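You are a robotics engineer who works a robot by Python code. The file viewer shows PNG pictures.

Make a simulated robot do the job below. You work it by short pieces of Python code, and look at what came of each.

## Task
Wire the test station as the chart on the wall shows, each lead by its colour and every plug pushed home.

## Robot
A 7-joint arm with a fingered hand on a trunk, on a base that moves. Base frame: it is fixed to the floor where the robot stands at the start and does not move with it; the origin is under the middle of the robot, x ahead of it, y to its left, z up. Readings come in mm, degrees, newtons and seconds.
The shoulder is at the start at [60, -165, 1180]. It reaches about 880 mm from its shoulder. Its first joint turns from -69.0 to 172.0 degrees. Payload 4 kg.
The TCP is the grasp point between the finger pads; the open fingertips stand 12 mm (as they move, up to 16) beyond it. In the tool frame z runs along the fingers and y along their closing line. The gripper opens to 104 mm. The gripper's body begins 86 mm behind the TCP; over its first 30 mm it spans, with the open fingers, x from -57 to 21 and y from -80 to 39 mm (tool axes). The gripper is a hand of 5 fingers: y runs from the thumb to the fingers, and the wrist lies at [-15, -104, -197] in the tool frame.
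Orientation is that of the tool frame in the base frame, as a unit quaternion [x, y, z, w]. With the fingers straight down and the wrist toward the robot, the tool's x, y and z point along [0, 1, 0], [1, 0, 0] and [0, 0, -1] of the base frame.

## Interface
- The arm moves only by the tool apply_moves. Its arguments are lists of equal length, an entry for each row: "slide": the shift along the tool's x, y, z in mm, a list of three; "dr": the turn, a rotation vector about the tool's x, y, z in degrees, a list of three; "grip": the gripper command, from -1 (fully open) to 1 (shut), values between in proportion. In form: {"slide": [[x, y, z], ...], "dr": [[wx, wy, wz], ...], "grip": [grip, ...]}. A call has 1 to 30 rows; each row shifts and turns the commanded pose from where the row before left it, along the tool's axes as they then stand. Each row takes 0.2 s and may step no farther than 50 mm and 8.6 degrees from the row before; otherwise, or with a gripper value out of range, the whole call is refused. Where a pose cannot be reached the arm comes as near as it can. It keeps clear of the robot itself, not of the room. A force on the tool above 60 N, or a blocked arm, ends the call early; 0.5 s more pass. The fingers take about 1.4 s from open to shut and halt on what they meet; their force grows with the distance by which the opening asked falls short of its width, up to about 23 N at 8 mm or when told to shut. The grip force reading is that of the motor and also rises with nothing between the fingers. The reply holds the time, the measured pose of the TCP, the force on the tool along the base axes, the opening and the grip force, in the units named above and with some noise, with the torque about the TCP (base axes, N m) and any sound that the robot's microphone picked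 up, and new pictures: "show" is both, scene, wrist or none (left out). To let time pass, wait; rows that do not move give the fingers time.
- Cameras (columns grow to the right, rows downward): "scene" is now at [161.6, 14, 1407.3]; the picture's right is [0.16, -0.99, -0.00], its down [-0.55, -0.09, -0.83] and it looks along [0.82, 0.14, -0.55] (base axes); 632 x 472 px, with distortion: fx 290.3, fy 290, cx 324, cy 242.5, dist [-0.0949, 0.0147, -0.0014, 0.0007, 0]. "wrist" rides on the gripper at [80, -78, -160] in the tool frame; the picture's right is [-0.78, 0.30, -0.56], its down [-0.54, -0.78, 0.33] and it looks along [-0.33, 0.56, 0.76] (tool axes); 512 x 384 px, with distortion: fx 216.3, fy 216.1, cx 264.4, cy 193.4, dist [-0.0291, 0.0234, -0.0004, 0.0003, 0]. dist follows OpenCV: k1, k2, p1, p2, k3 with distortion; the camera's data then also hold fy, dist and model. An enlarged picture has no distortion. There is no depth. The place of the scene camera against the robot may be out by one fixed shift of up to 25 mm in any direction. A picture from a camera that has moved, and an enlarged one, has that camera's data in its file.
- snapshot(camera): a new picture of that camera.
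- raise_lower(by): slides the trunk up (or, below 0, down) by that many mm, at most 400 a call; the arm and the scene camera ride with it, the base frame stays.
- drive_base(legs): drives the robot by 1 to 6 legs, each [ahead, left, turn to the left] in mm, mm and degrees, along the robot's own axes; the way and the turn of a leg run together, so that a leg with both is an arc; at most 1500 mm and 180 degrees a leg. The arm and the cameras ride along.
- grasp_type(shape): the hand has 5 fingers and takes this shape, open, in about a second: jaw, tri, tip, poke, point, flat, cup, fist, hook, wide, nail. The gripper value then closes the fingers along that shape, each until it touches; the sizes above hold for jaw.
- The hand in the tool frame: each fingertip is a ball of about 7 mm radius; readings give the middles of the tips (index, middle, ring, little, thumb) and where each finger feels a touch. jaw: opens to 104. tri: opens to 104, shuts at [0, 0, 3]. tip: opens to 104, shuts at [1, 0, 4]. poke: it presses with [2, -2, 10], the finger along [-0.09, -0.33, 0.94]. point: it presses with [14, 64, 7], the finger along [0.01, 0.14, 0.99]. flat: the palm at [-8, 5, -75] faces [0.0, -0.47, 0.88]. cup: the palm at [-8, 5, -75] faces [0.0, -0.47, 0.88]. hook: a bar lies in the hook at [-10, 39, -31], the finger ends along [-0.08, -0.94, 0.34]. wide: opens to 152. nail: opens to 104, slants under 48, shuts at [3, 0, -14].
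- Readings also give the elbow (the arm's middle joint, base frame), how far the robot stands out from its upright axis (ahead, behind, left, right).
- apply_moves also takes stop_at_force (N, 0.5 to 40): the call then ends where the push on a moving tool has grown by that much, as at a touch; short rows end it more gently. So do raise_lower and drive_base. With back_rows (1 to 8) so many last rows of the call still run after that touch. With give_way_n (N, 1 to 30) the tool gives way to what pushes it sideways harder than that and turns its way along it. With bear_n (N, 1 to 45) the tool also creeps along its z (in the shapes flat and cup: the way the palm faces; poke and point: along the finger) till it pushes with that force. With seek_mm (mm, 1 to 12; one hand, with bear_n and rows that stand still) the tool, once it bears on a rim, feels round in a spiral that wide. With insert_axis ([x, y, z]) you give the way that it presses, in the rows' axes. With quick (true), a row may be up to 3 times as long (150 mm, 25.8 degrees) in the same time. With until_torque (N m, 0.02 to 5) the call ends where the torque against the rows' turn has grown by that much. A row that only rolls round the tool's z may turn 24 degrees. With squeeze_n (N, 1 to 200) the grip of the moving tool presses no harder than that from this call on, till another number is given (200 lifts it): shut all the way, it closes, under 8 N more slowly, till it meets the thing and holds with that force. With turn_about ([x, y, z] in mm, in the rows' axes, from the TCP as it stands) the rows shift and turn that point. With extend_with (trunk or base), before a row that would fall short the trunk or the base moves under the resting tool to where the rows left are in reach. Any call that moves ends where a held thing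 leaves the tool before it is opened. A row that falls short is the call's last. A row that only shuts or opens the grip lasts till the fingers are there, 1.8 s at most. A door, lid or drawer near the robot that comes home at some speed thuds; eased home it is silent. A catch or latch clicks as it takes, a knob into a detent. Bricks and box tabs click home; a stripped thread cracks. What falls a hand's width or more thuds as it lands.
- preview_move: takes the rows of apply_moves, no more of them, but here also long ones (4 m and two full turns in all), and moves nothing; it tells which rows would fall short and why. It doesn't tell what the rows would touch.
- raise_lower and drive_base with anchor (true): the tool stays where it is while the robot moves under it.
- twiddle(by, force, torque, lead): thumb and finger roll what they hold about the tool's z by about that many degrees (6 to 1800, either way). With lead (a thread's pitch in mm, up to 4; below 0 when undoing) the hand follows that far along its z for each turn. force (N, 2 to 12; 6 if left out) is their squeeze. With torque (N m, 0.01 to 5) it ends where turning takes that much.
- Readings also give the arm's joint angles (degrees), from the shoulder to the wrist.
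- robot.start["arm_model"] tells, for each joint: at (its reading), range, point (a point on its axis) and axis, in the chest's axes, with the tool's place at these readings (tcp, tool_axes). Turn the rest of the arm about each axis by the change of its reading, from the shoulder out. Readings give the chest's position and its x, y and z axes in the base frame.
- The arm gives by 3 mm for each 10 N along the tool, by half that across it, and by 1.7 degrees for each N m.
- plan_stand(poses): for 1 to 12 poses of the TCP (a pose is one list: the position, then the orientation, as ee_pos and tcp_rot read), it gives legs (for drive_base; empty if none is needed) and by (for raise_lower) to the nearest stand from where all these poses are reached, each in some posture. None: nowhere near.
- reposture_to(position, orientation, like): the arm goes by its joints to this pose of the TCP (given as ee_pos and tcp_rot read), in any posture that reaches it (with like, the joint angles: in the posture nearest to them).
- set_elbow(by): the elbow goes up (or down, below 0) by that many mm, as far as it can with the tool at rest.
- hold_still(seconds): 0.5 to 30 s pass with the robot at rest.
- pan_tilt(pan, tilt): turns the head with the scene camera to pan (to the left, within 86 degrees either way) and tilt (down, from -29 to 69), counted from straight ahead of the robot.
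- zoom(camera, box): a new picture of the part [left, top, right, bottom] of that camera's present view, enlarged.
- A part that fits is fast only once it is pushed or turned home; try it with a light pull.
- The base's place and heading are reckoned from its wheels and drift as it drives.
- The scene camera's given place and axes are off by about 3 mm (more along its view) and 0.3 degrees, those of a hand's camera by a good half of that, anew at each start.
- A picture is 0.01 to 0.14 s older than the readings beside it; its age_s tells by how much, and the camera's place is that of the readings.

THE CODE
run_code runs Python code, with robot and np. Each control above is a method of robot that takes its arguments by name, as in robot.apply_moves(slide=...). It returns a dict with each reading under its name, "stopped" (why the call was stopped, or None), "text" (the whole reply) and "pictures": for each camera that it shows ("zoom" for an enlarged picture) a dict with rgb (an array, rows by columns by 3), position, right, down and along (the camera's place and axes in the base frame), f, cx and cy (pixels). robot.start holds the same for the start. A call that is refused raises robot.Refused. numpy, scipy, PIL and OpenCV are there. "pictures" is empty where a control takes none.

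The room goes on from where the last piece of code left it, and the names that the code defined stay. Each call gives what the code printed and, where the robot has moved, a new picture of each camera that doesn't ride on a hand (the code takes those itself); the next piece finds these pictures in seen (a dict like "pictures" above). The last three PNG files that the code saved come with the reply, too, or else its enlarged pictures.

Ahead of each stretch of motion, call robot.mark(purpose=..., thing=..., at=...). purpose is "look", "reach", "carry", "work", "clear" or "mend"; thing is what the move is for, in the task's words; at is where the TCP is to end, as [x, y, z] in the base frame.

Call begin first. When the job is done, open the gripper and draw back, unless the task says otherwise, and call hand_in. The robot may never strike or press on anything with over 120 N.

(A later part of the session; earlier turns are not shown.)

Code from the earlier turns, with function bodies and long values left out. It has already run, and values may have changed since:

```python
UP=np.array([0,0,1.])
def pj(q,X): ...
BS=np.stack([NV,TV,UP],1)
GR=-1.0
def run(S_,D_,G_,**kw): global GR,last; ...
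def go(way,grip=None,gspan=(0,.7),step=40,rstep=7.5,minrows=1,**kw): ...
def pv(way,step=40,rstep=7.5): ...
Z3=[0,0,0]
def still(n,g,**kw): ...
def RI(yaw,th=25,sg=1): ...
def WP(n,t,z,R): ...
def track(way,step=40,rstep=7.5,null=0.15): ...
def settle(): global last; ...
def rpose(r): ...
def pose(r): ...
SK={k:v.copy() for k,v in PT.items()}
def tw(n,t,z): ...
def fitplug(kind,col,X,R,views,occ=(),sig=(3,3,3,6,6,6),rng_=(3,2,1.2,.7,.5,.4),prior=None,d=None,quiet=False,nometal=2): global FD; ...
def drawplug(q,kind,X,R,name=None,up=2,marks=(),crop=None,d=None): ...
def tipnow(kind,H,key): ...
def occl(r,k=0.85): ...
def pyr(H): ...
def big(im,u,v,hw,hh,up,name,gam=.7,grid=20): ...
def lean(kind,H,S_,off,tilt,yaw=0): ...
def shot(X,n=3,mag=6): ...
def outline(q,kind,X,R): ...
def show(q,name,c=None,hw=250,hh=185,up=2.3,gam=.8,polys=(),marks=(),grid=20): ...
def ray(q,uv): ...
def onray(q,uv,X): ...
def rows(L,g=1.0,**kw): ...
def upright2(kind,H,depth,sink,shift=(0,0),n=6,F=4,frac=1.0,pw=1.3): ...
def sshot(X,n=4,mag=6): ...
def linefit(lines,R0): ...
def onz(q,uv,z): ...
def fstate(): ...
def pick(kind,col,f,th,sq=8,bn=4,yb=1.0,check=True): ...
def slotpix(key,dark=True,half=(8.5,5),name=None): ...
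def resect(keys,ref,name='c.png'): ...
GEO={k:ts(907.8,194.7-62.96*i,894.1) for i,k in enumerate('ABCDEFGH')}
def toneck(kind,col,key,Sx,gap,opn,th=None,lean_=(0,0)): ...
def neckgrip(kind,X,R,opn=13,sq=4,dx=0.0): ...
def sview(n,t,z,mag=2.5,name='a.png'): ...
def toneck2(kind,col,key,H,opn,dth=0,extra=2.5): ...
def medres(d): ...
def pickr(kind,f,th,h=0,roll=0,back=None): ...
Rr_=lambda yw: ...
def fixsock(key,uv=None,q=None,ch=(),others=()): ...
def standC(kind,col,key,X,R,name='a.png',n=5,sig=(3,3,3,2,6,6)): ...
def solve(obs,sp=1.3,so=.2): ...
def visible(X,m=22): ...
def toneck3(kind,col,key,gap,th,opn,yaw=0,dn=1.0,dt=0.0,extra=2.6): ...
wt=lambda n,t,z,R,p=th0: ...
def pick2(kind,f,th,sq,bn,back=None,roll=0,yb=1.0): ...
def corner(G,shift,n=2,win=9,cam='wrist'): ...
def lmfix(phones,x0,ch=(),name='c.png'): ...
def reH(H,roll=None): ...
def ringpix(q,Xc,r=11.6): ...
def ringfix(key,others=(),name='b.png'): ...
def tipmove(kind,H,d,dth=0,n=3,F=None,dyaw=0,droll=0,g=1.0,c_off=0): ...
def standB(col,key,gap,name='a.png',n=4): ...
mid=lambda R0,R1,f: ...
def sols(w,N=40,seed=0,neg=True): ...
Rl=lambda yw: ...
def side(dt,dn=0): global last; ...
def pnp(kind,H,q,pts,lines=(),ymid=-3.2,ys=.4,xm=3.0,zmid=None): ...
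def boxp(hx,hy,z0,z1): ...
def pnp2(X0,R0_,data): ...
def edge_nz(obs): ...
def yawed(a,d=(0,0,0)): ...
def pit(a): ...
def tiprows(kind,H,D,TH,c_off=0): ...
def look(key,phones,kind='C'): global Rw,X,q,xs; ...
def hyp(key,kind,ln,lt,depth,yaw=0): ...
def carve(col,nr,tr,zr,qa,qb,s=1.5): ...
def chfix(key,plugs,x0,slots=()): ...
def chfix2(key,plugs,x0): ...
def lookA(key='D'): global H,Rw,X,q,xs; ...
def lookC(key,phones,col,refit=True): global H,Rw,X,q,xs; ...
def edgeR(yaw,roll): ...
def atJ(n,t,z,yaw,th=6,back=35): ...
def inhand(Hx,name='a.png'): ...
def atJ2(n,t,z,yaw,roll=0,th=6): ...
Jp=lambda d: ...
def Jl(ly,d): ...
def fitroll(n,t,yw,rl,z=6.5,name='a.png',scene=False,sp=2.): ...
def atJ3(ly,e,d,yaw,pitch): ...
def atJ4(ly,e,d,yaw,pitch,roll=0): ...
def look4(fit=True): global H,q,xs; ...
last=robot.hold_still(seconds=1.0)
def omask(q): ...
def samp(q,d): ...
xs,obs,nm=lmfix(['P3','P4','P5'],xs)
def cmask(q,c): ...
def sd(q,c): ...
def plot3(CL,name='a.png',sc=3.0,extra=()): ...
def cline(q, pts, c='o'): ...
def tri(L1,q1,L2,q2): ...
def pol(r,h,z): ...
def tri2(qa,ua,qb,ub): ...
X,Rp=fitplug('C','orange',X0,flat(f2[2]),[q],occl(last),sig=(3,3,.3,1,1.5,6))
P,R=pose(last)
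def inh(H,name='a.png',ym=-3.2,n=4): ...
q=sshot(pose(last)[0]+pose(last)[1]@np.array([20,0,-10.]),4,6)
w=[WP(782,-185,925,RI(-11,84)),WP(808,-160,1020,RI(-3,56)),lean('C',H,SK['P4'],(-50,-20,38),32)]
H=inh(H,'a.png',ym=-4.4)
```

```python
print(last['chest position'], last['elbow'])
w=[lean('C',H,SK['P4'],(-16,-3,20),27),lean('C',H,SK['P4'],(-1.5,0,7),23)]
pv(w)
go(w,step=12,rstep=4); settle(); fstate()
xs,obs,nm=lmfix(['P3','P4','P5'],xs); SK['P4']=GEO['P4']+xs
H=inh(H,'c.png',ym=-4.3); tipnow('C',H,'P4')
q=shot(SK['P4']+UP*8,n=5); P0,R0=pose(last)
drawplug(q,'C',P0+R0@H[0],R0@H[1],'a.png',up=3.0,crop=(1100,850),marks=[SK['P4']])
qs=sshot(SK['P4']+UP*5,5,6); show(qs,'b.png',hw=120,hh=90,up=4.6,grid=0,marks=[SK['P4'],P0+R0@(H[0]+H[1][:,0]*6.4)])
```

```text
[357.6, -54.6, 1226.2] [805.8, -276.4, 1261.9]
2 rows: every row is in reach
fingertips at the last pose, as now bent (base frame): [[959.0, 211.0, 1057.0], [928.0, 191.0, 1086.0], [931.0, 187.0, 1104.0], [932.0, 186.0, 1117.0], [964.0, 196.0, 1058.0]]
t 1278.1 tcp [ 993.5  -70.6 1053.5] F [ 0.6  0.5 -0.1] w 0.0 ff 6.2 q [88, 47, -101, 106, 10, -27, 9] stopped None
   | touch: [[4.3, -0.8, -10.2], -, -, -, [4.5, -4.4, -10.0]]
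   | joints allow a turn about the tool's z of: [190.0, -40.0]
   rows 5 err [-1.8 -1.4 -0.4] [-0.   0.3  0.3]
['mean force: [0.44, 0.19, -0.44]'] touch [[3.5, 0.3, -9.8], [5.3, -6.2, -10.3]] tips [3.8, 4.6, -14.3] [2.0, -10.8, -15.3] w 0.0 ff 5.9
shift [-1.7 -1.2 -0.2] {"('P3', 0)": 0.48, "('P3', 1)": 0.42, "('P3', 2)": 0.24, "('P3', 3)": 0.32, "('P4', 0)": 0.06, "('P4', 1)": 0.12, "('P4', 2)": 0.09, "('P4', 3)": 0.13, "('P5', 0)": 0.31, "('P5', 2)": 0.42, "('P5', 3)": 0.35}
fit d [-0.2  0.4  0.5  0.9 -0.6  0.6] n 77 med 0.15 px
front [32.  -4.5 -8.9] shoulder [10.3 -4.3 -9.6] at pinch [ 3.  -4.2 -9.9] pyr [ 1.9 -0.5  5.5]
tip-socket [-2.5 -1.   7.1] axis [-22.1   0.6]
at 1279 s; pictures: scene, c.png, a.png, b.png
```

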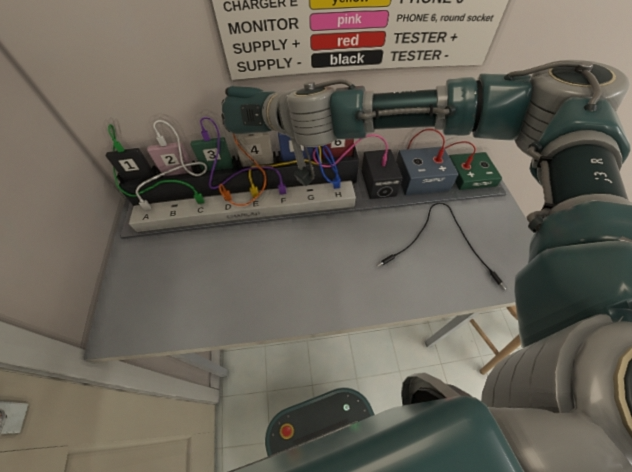

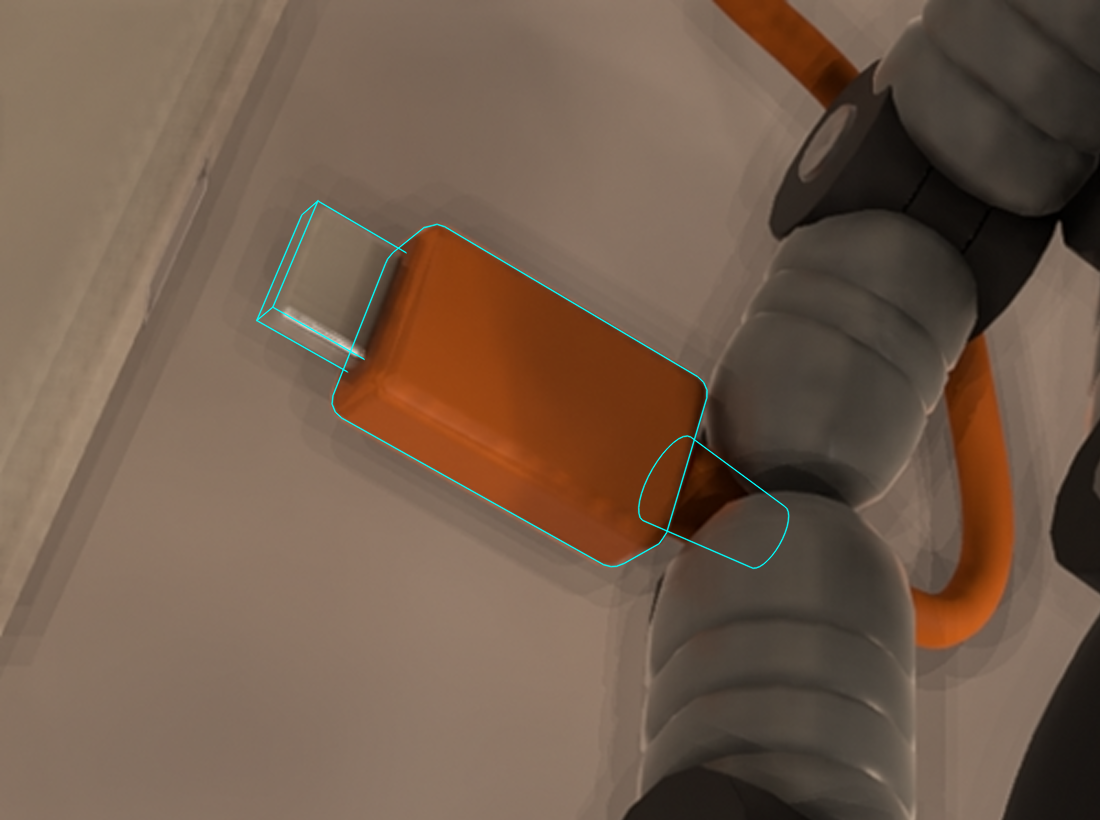

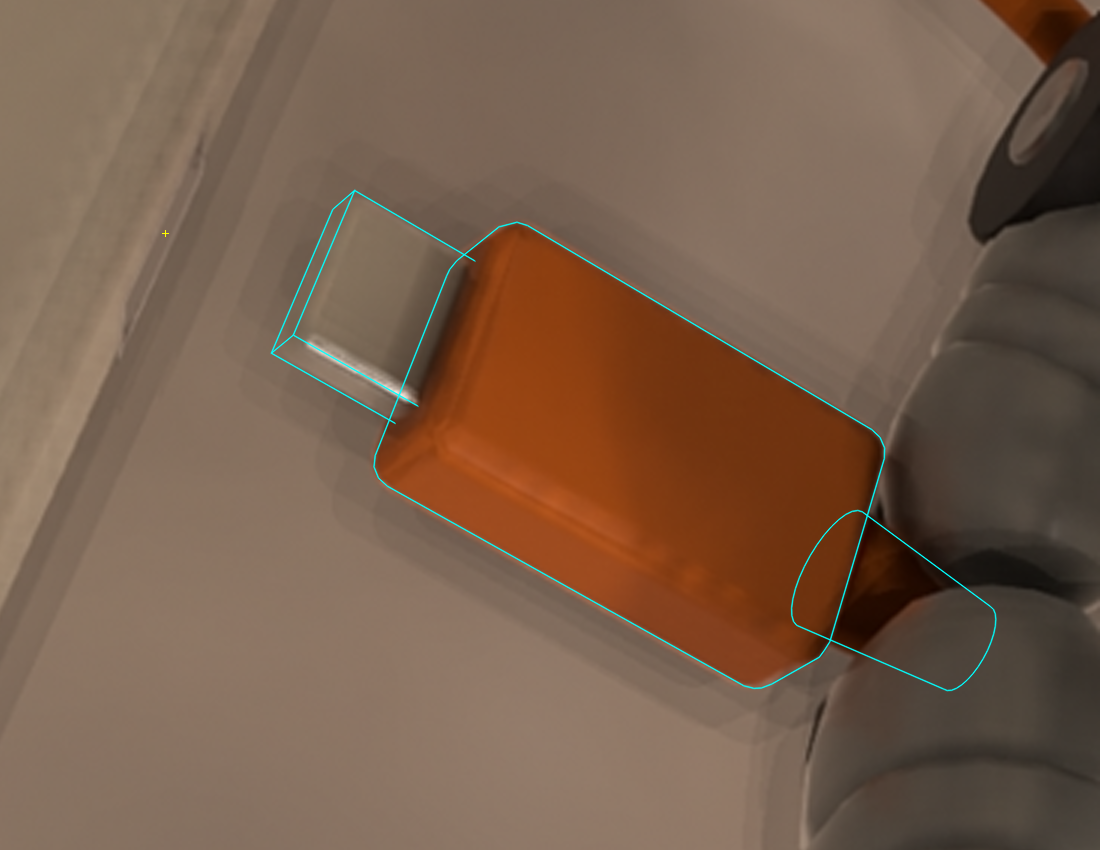

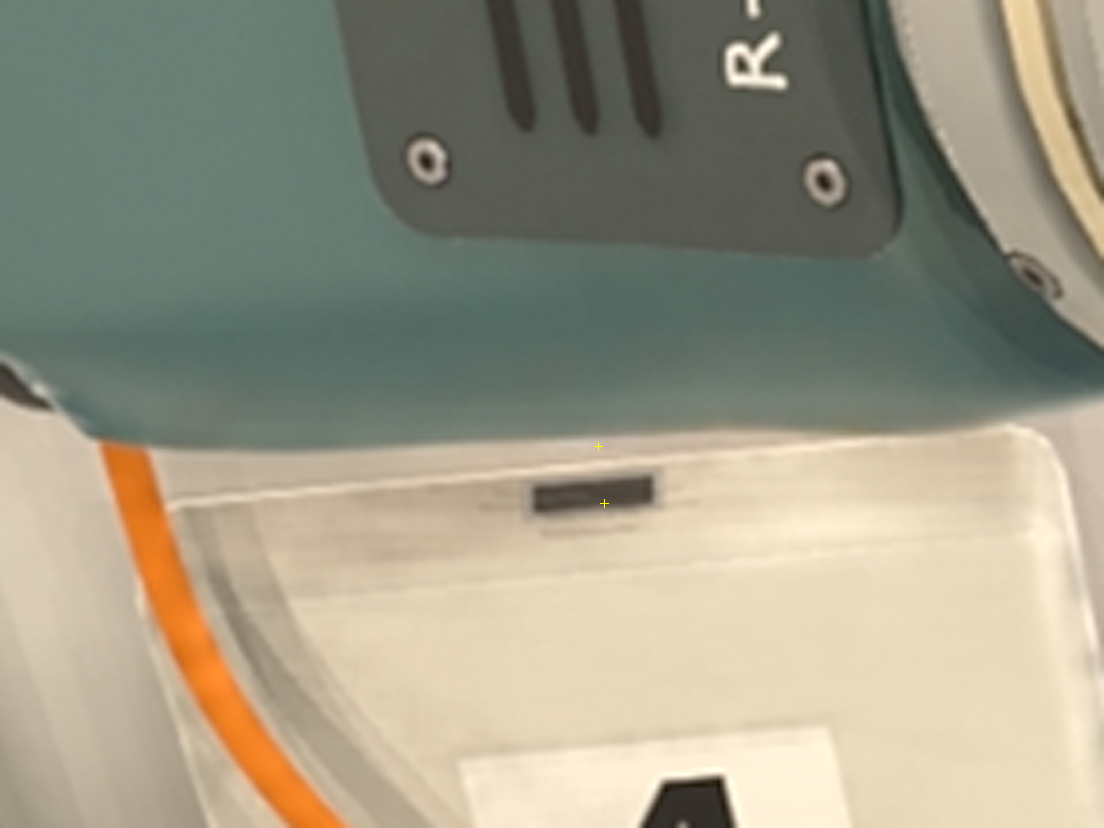

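```python
tipmove('C',H,(1.8,0.8,-3.0),dth=7,n=3); settle(); fstate()
def look4n(ym=-4.3):
    global xs,H,q,qs
    xs,obs,nm=lmfix(['P3','P4','P5'],xs); SK['P4']=GEO['P4']+xs
    H=inh(H,'c.png',ym=ym); tipnow('C',H,'P4')
    q=shot(SK['P4']+UP*8,n=6); P0,R0=pose(last)
    q2=dict(q); q2['rgb']=np.clip((q['rgb']/q['rgb'].max())**.7*255,0,255)
    drawplug(q2,'C',P0+R0@H[0],R0@H[1],'c.png',up=3.0,crop=(1100,850),marks=[SK['P4']])
    show(q,'a.png',c=pj(q,SK['P4']+UP*4),hw=100,hh=75,up=5.5,grid=20)
    qs=sshot(SK['P4']+UP*5,6,6); show(qs,'b.png',c=pj(qs,SK['P4']+UP*3),hw=60,hh=45,up=9,grid=10,marks=[SK['P4'],P0+R0@(H[0]+H[1][:,0]*6.4)])
look4n()
```

```text
t 1279.7 tcp [ 999.4  -67.8 1046.9] F [-0.7 -0.5  0.1] w 0.0 ff 5.7 q [95, 45, -108, 102, 23, -24, 7] stopped None
   | touch: [[3.8, 0.3, -9.4], -, -, -, [5.2, -3.7, -10.1]]
   | joints allow a turn about the tool's z of: [220.0, -20.0]
['mean force: [-0.02, 0.03, -0.17]'] touch [[3.7, -0.4, -9.8], [5.1, -4.2, -10.2]] tips [3.8, 4.6, -14.3] [2.0, -10.8, -15.3] w 0.0 ff 5.7
shift [-1.1 -0.3 -0.9] {"('P3', 0)": 0.3, "('P3', 1)": 2.44, "('P3', 2)": 0.18, "('P3', 3)": 0.19, "('P4', 0)": 0.04, "('P4', 1)": 0.11, "('P4', 2)": 0.0, "('P4', 3)": 0.08, "('P5', 0)": 0.25, "('P5', 2)": 0.3, "('P5', 3)": 0.25}
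fit d [-0.   0.1  0.2  0.7 -0.4  0.2] n 77 med 0.16 px
front [32.  -4.4 -8.7] shoulder [10.3 -4.3 -9.6] at pinch [ 3.  -4.2 -9.9] pyr [ 2.4 -0.3  6.1]
tip-socket [-0.5  0.6  4.1] axis [-27.7   0.2]
at 1280 s; pictures: scene, c.png, a.png, b.png
```

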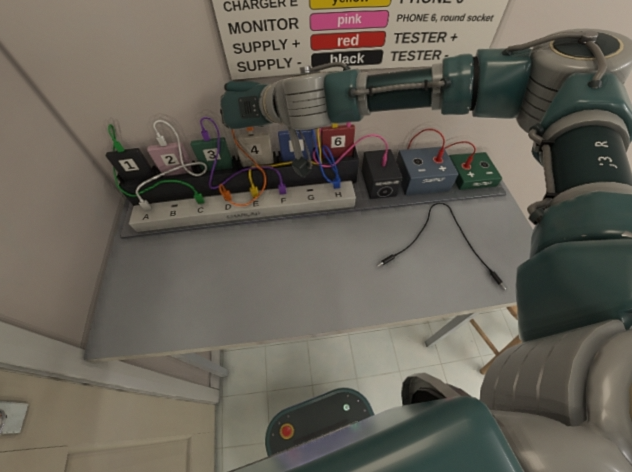

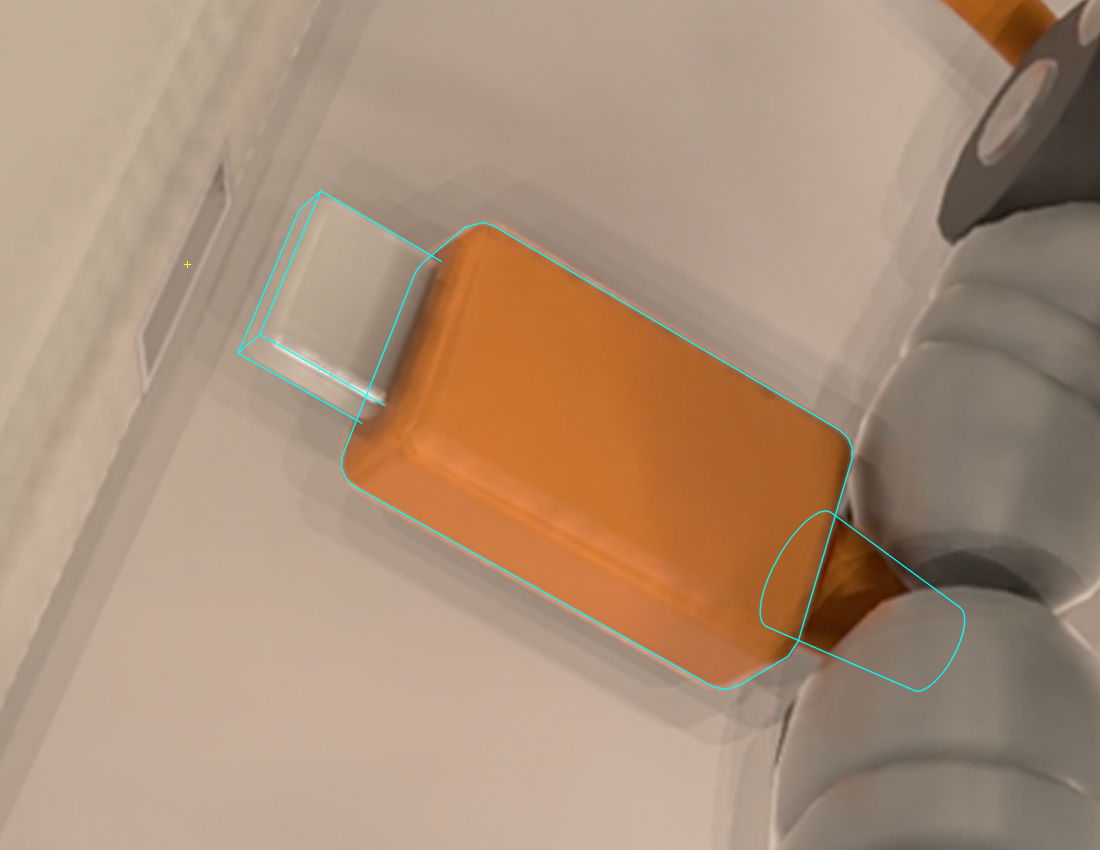

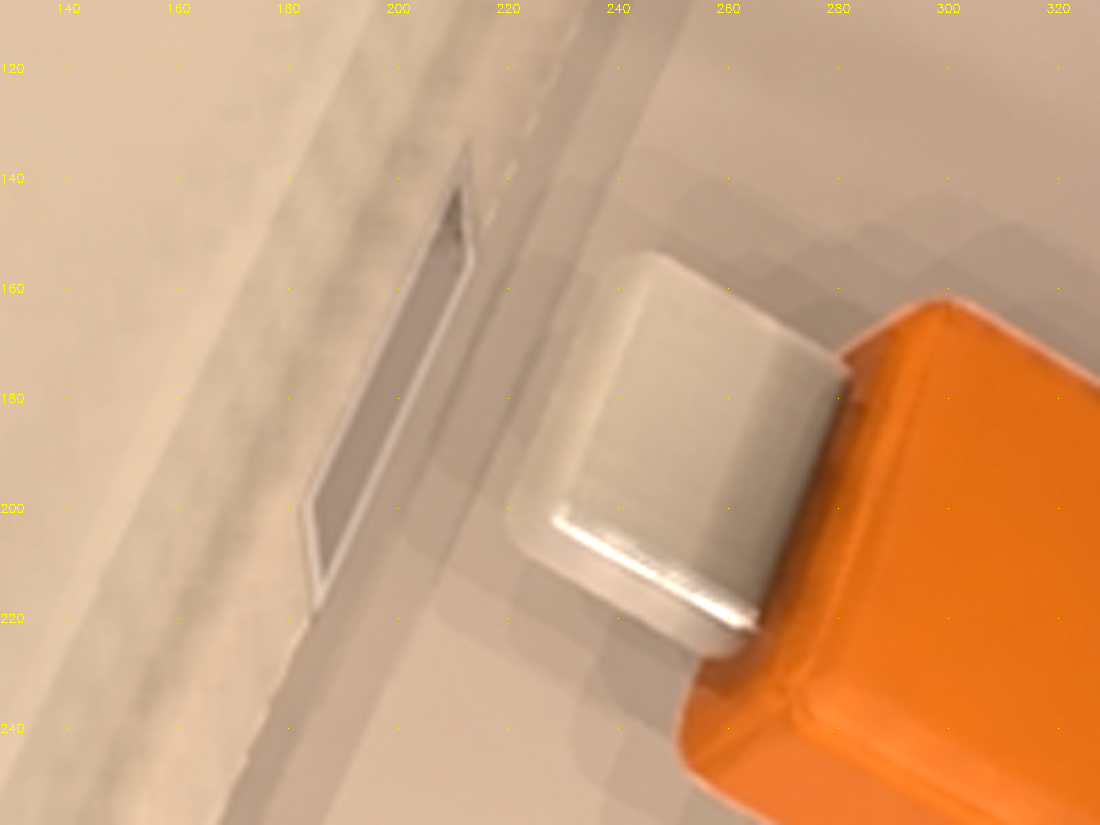

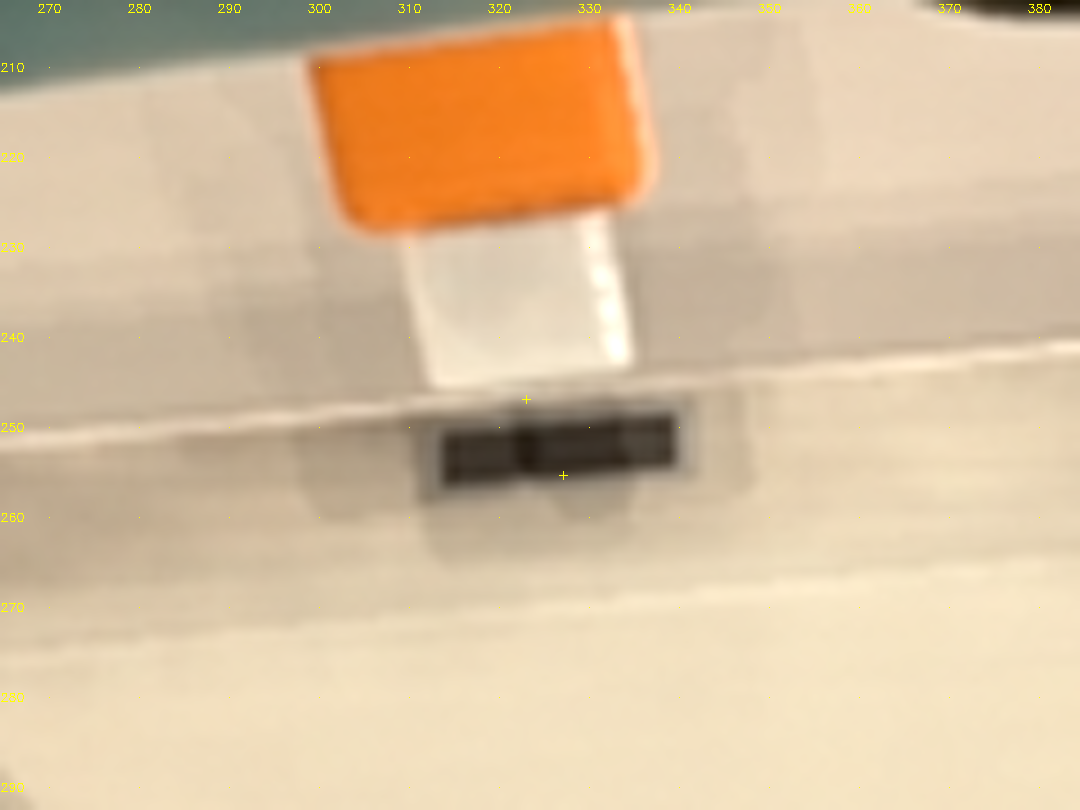

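```python
a=tri2(q,(198.6,177.3),qs,(326.7,252.7)); b=tri2(q,(233.0,180.3),qs,(323.6,244.3)); print(a,b,b[0]-a[0])
P0,R0=pose(last); print(pj(q,SK['P4']),pj(q,P0+R0@(H[0]+H[1][:,0]*6.4)), (BS.T@R0@H[1]*57.3).round(1))
```

```text
(array([ 974.4,  -73. , 1013.9]), np.float64(0.6)) (array([ 972.9,  -72.9, 1018.7]), np.float64(0.4)) [-1.5  0.1  4.8]
[199.3 175.8] [230.1 177.9] [[-27.7   1.7  50.1]
 [  0.2  57.3  -1.9]
 [-50.2  -0.8 -27.7]]
at 1280 s; pictures: none, as the robot has not moved
```

```python
robot.mark(purpose='work',thing='small orange plug into phone 4',at=lean('C',H,SK['P4'],(0,0,-6.4),0)[0].tolist())
tipmove('C',H,[(0.8,-.2,-1.3),(1.2,-.3,-2.7),(1.2,-.3,-3.9),(0.9,-.3,-4.9),(0.6,-.3,-5.8)],F=2.7); settle(); fstate()
look4n()
```

```text
t 1281.7 tcp [1000.7  -68.2 1043.7] F [0.7 0.1 2. ] w 0.0 ff 3.0 q [94, 45, -108, 102, 23, -23, 7] stopped None
   | touch: [[3.0, -0.1, -9.4], -, -, -, [4.3, -4.0, -9.9]]
   | joints allow a turn about the tool's z of: [210.0, -30.0]
['mean force: [0.99, 0.14, 1.66]'] touch [[3.4, -0.7, -8.6], [4.0, -5.3, -8.8]] tips [4.0, 5.9, -12.5] [2.0, -10.8, -15.3] w 0.0 ff 5.0
shift [-1.5 -0.5  1.4] {"('P3', 0)": 0.41, "('P3', 1)": 0.28, "('P3', 2)": 0.19, "('P3', 3)": 0.3, "('P4', 0)": 0.01, "('P4', 1)": 0.16, "('P4', 2)": 0.01, "('P4', 3)": 0.15, "('P5', 0)": 0.38, "('P5', 2)": 0.54, "('P5', 3)": 0.45}
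fit d [-0.6 -0.3  0.1 -1.8  2.1 -0.7] n 73 med 0.33 px
front [31.4 -4.7 -8.6] shoulder [ 9.7 -4.3 -8.7] at pinch [ 3.  -4.2 -8.7] pyr [ 0.2 -0.9  4.3]
tip-socket [ 1.3 -0.  -0.7] axis [-29.6  -0.4]
at 1282 s; pictures: scene, c.png, a.png, b.png
```

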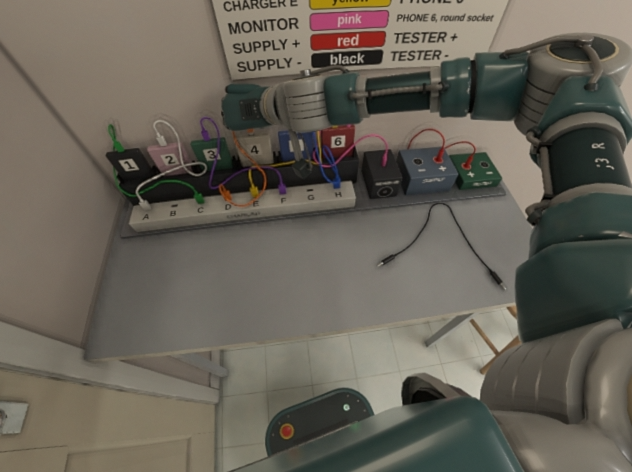

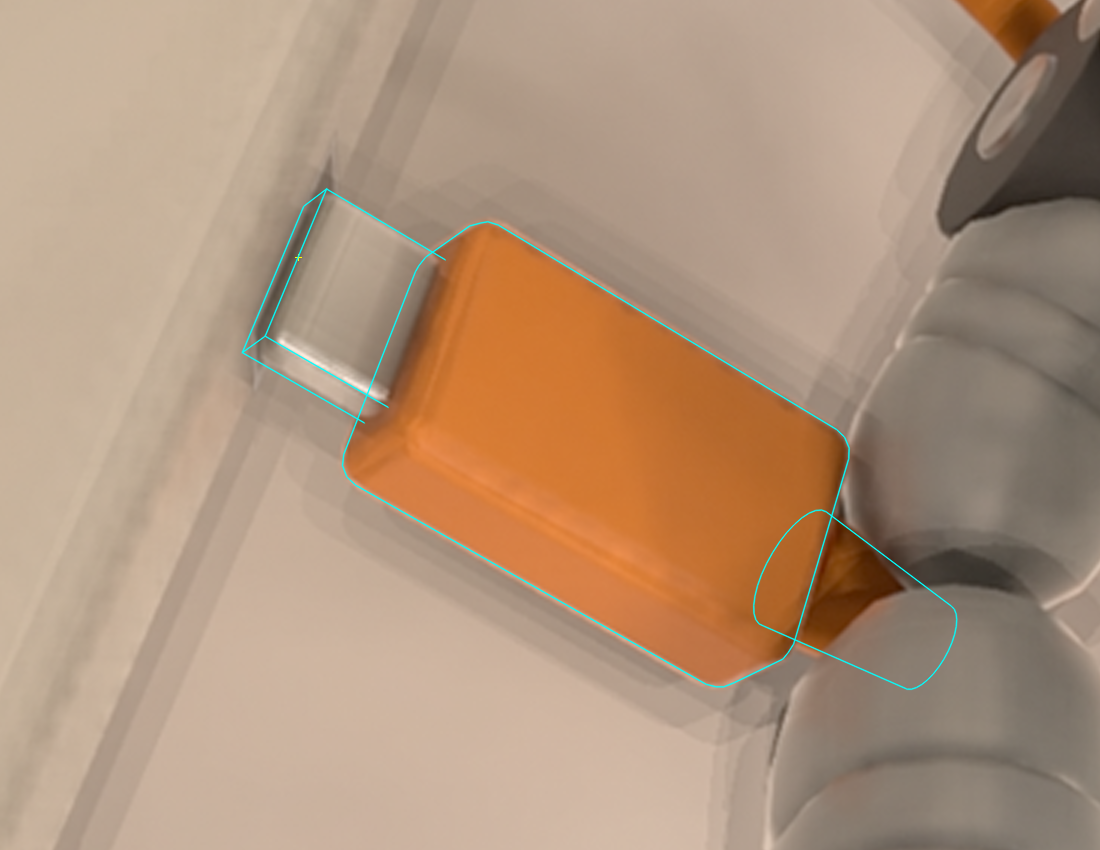

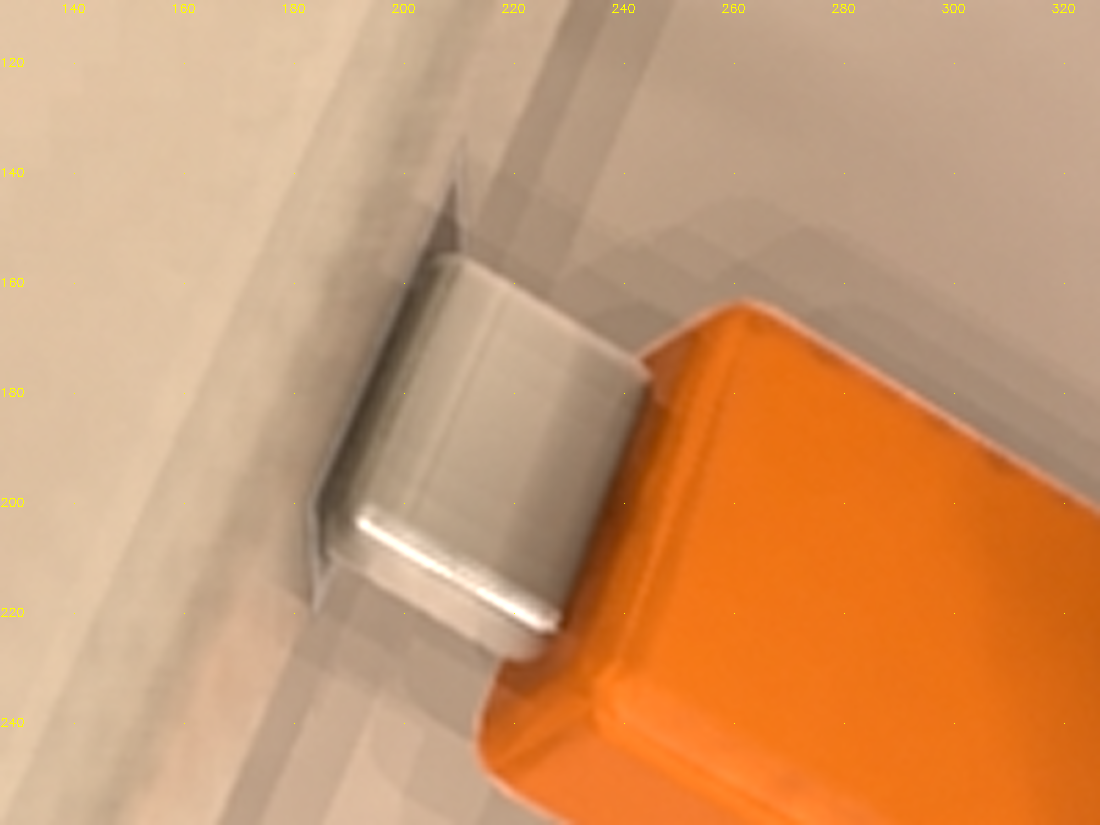

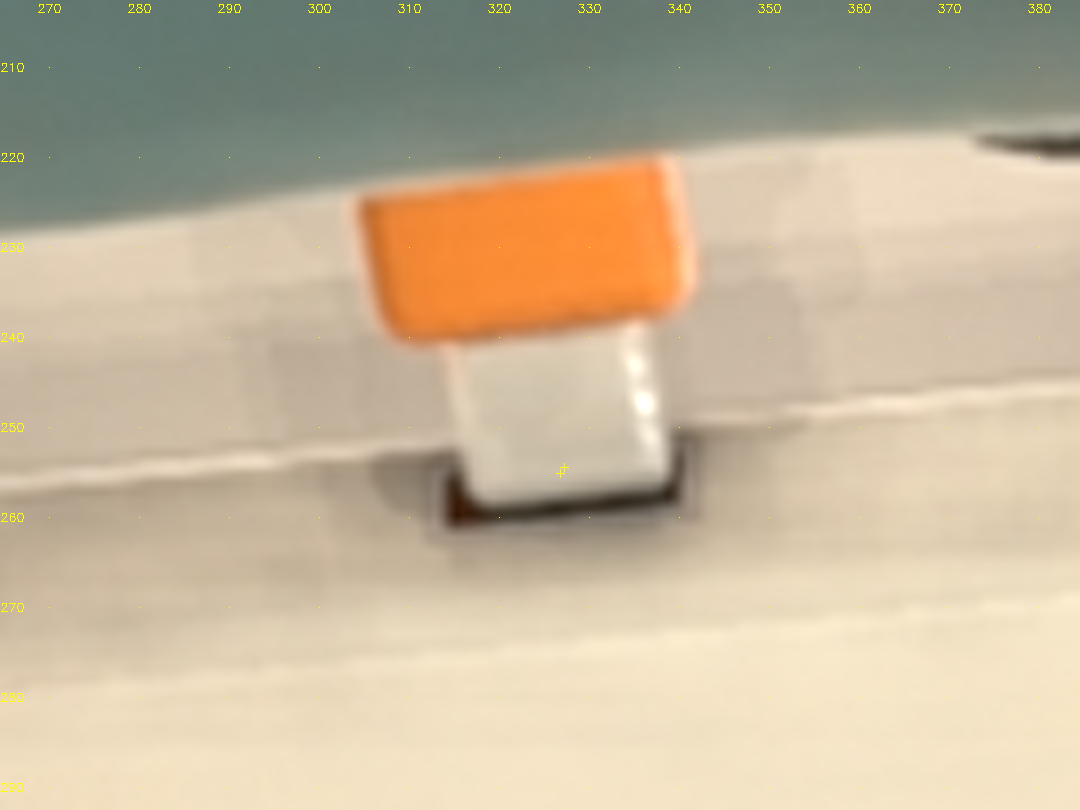

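```python
tipmove('C',H,[(-0.5,0.1,0.2),(-1.0,0.2,0.2),(-1.2,0.2,0.0),(-1.2,0.2,-0.3)],dth=-8,F=3.0); settle(); fstate()
look4n()
```

```text
t 1283.5 tcp [ 996.1  -69.9 1046.7] F [ 1.4 -0.3  1.2] w 0.0 ff 6.0 q [85, 47, -99, 105, 7, -27, 10] stopped None
   | touch: [[5.7, 0.0, -8.9], -, -, -, [4.5, -5.0, -8.7]]
   | joints allow a turn about the tool's z of: [180.0, -40.0]
['mean force: [1.18, 0.34, 2.2]'] touch [[5.0, -0.4, -9.0], [5.2, -5.2, -8.7]] tips [4.6, 5.0, -12.6] [2.0, -10.8, -15.3] w 0.0 ff 6.1
shift [-0.8 -1.3  0.6] {"('P3', 0)": 0.33, "('P3', 1)": 0.27, "('P3', 2)": 0.13, "('P3', 3)": 0.2, "('P4', 0)": 0.04, "('P4', 1)": 0.11, "('P4', 2)": 0.02, "('P4', 3)": 0.17, "('P5', 0)": 0.32, "('P5', 2)": 0.44, "('P5', 3)": 0.38}
fit d [ 0.2  0.1  0.8  1.  -1.9  0.2] n 75 med 0.22 px
front [31.6 -4.6 -7.9] shoulder [10.  -4.3 -8.7] at pinch [ 3.  -4.2 -8.9] pyr [ 2.2 -0.8  5.3]
tip-socket [ 1.  -0.2 -1.1] axis [-20.7   0.3]
at 1284 s; pictures: scene, c.png, a.png, b.png
```

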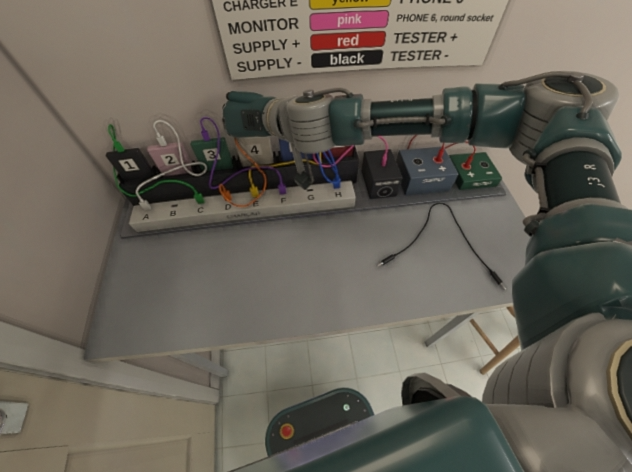

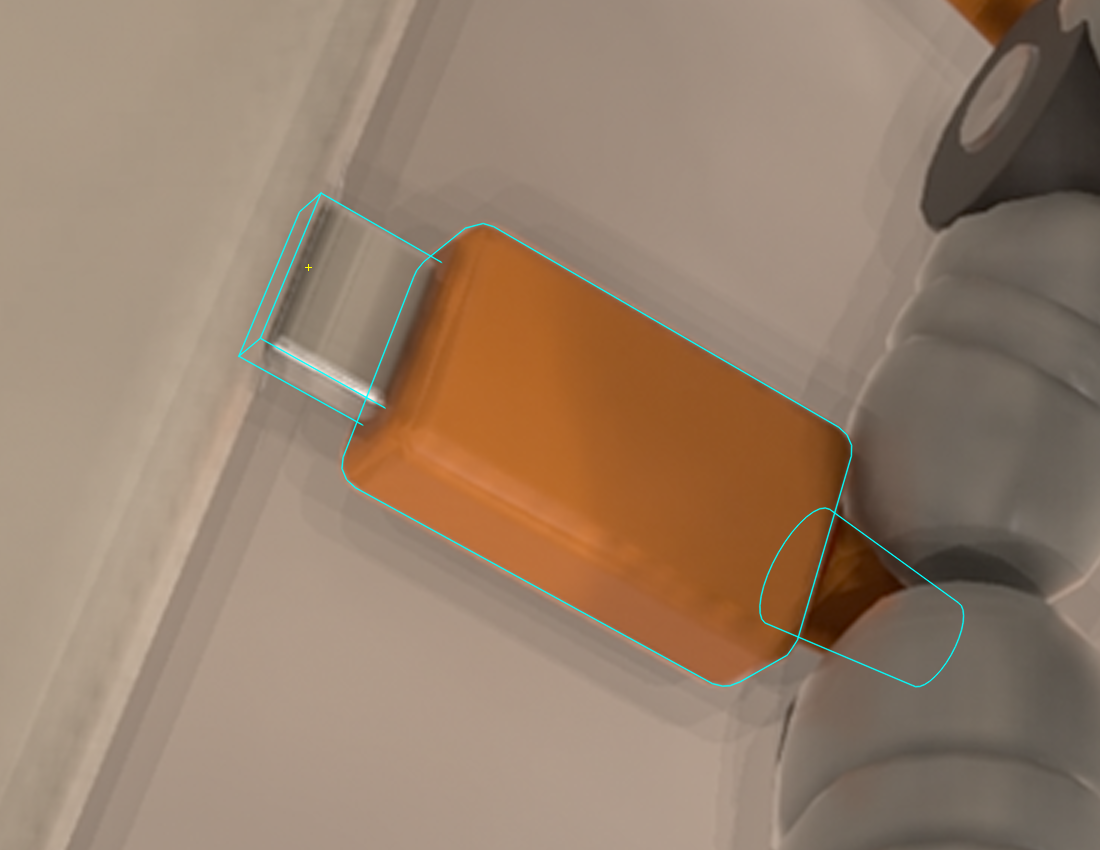

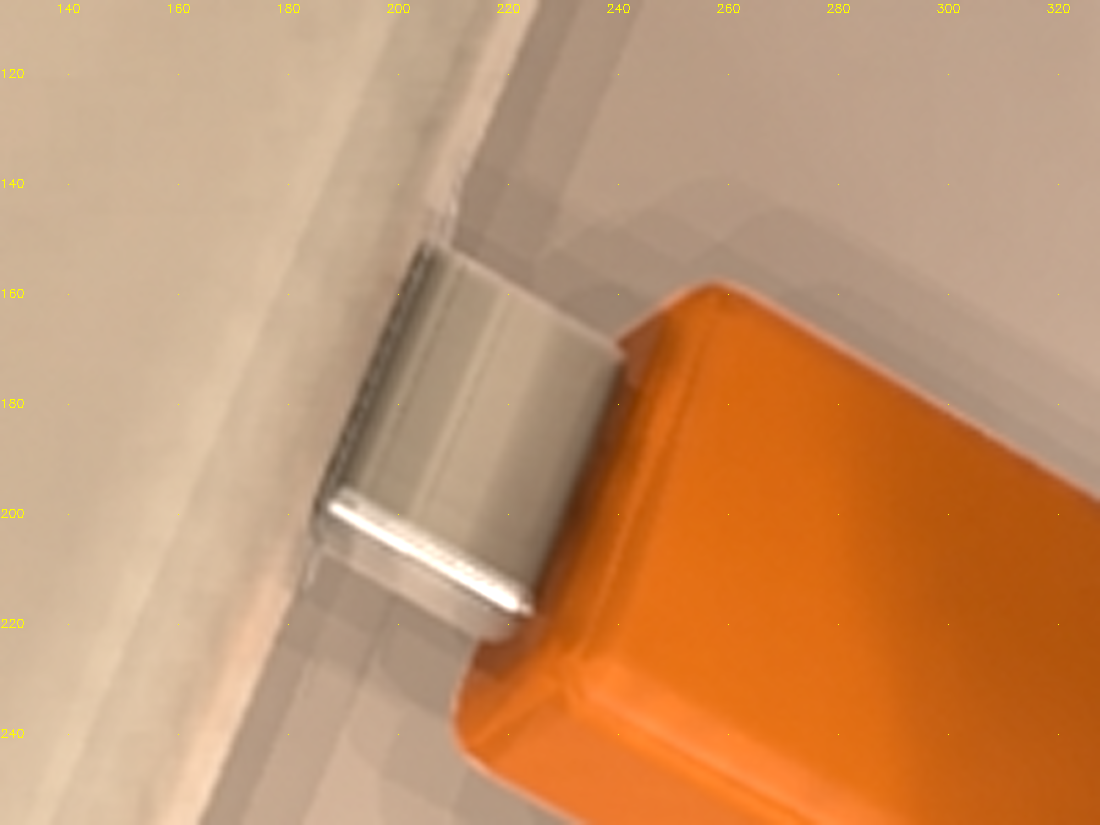

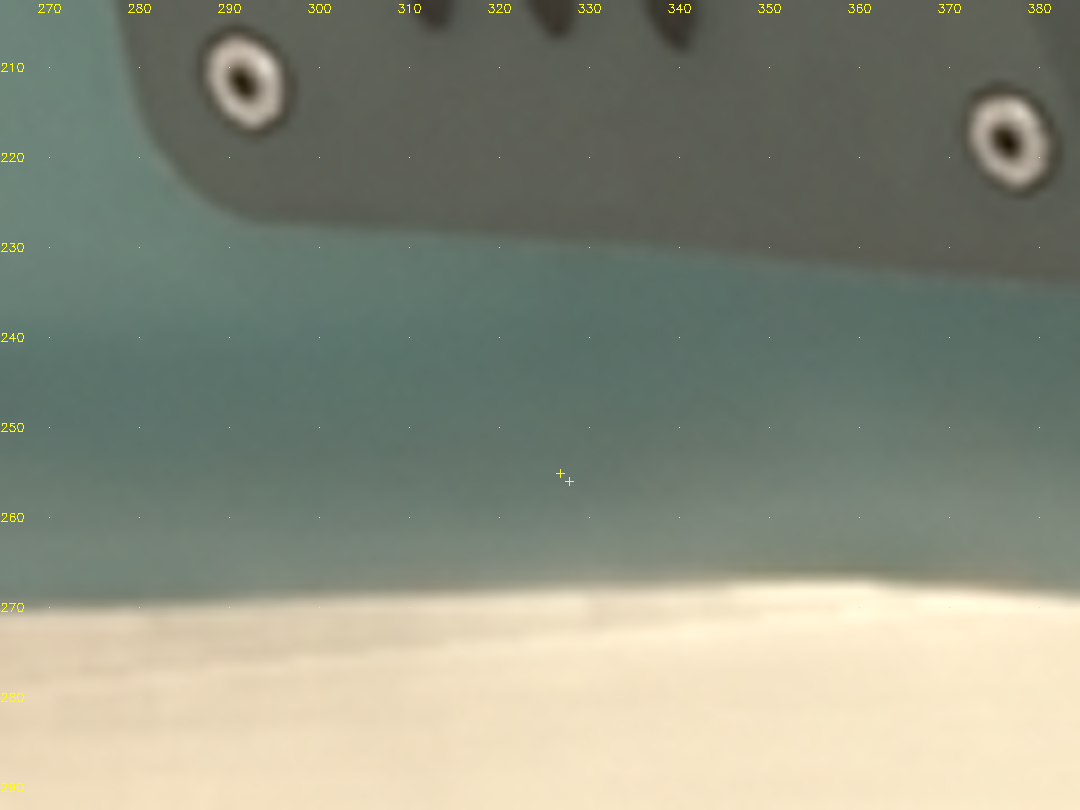

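```python
tipmove('C',H,[(-0.2,0,0.1),(-0.4,0,0.0),(-0.5,0,-0.1),(-0.5,0,-0.3),(-0.5,0,-0.5)],dth=-13,F=2.8); settle(); fstate()
def look4w(ym=-4.3,fix=True):
    global xs,H,q
    if fix: xs,obs,nm=lmfix(['P3','P4','P5'],xs); SK['P4']=GEO['P4']+xs
    H=inh(H,'c.png',ym=ym); tipnow('C',H,'P4')
    q=shot(SK['P4']+UP*8,n=6); P0,R0=pose(last)
    show(q,'a.png',c=pj(q,SK['P4']+UP*4),hw=100,hh=75,up=5.5,grid=20)
look4w()
```

```text
t 1285.4 tcp [ 986.9  -68.8 1049.6] F [0.6 0.  4.2] w 0.0 ff 6.2 q [72, 48, -90, 108, -18, -31, 15] stopped None
   | touch: [[4.0, 0.2, -9.9], -, -, -, [5.9, -4.8, -9.4]]
   | joints allow a turn about the tool's z of: [190.0, -230.0]
['mean force: [0.33, 0.18, 3.4]'] touch [[4.1, 0.2, -8.8], [6.3, -5.2, -8.8]] tips [4.6, 5.0, -12.6] [2.0, -10.8, -15.3] w 0.0 ff 6.1
shift [-1.  -0.3 -0. ] {"('P3', 0)": 0.19, "('P3', 1)": 0.14, "('P3', 2)": 0.03, "('P3', 3)": 0.06, "('P4', 0)": 0.04, "('P4', 1)": 0.08, "('P4', 2)": 0.17, "('P4', 3)": 0.1, "('P5', 0)": 0.4, "('P5', 3)": 0.46}
fit d [-0.4 -0.4  0.9  0.2 -1.9 -0.8] n 74 med 0.15 px
front [31.2 -5.1 -7. ] shoulder [ 9.6 -4.5 -8.5] at pinch [ 3.  -4.3 -9. ] pyr [ 3.9 -1.8  5.5]
tip-socket [ 1.  -0.1 -1.4] axis [-6.2  0.5]
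at 1286 s; pictures: scene, c.png, a.png
```

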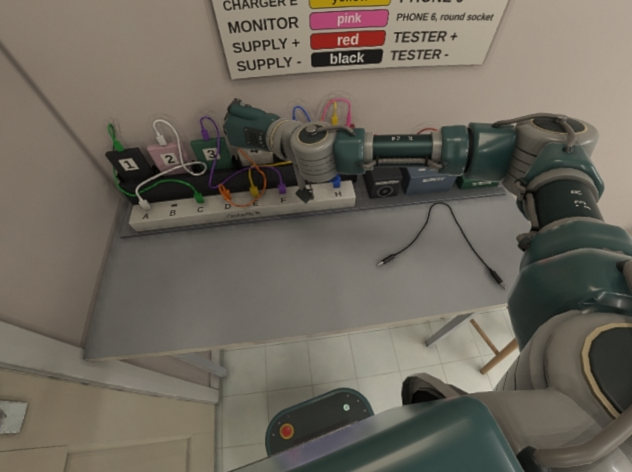

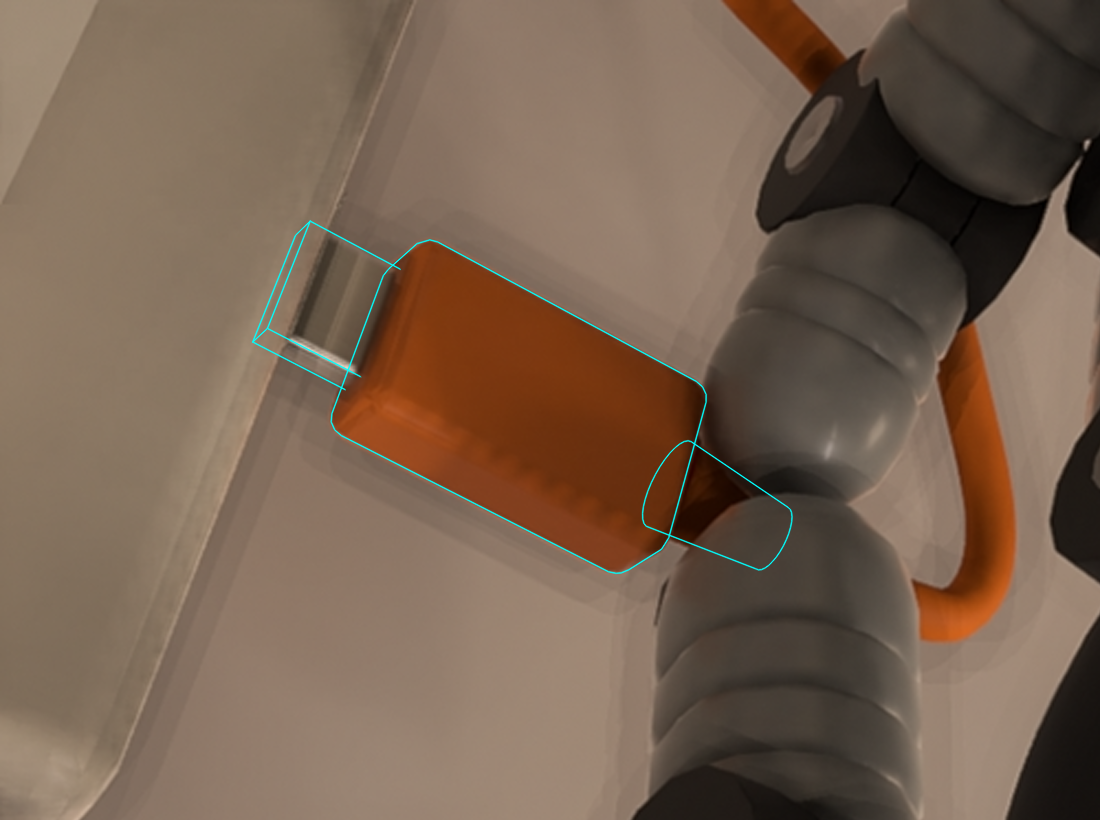

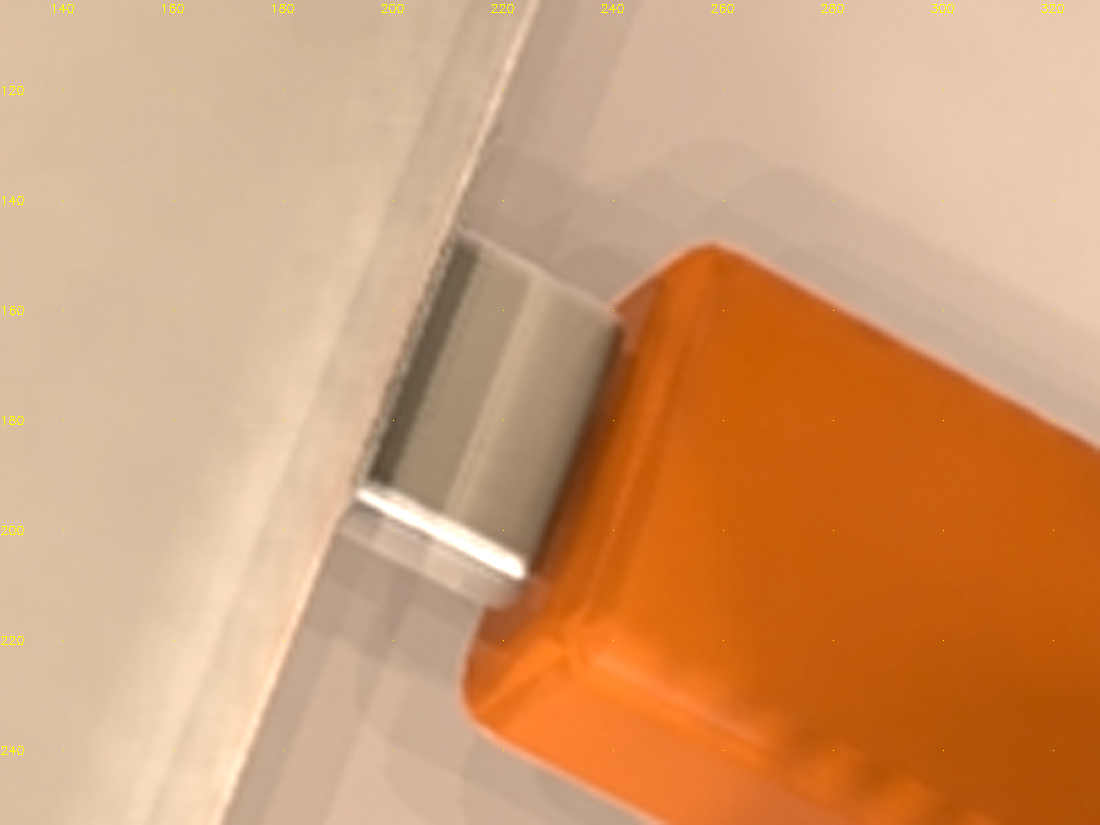

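```python
tipmove('C',H,[(-0.1,0,0.0),(-0.2,0,-0.1),(-0.3,0,-0.3),(-0.3,0,-0.5)],dth=-4.5,F=3.0); 
rows([(0,0,-0.6)]*3,1.0,stop_at_force=3.2,squeeze_n=8); settle(); fstate()
look4w()
```

```text
t 1287.2 tcp [ 984.4  -68.9 1050. ] F [0.9 0.3 3.9] w 0.0 ff 6.2 q [68, 48, -87, 108, -26, -31, 17] stopped None
   | touch: [[4.0, 0.2, -8.6], -, -, -, [3.9, -5.1, -9.1]]
   | joints allow a turn about the tool's z of: [200.0, -220.0]
t 1288.0 tcp [ 983.1  -69.3 1049.7] F [ 0.8 -0.8  7.1] w 0.0 ff 7.7 q [68, 48, -87, 108, -26, -32, 17] stopped None
   | touch: [[2.1, 0.2, -8.6], -, -, -, [5.6, -4.5, -8.8]]
   | joints allow a turn about the tool's z of: [200.0, -220.0]
['mean force: [0.28, -0.7, 6.65]'] touch [[1.2, 0.1, -9.1], [4.8, -5.0, -7.9]] tips [3.9, 5.9, -13.2] [2.0, -9.3, -15.7] w 0.0 ff 7.6
shift [-1.4 -0.5  0.1] {"('P3', 0)": 0.15, "('P3', 1)": 0.07, "('P3', 2)": 0.02, "('P3', 3)": 0.04, "('P4', 0)": 0.12, "('P4', 1)": 0.05, "('P4', 2)": 0.18, "('P4', 3)": 0.07, "('P5', 0)": 0.37, "('P5', 3)": 0.48}
fit d [-0.8  0.1  0.5  0.1  0.2  0.2] n 73 med 0.14 px
front [30.4 -5.1 -6.6] shoulder [ 8.7 -4.5 -8.1] at pinch [ 3.  -4.3 -8.4] pyr [ 3.8 -1.6  5.6]
tip-socket [ 0.8 -0.1 -1.6] axis [-2.2  1. ]
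at 1288 s; pictures: scene, c.png, a.png
```

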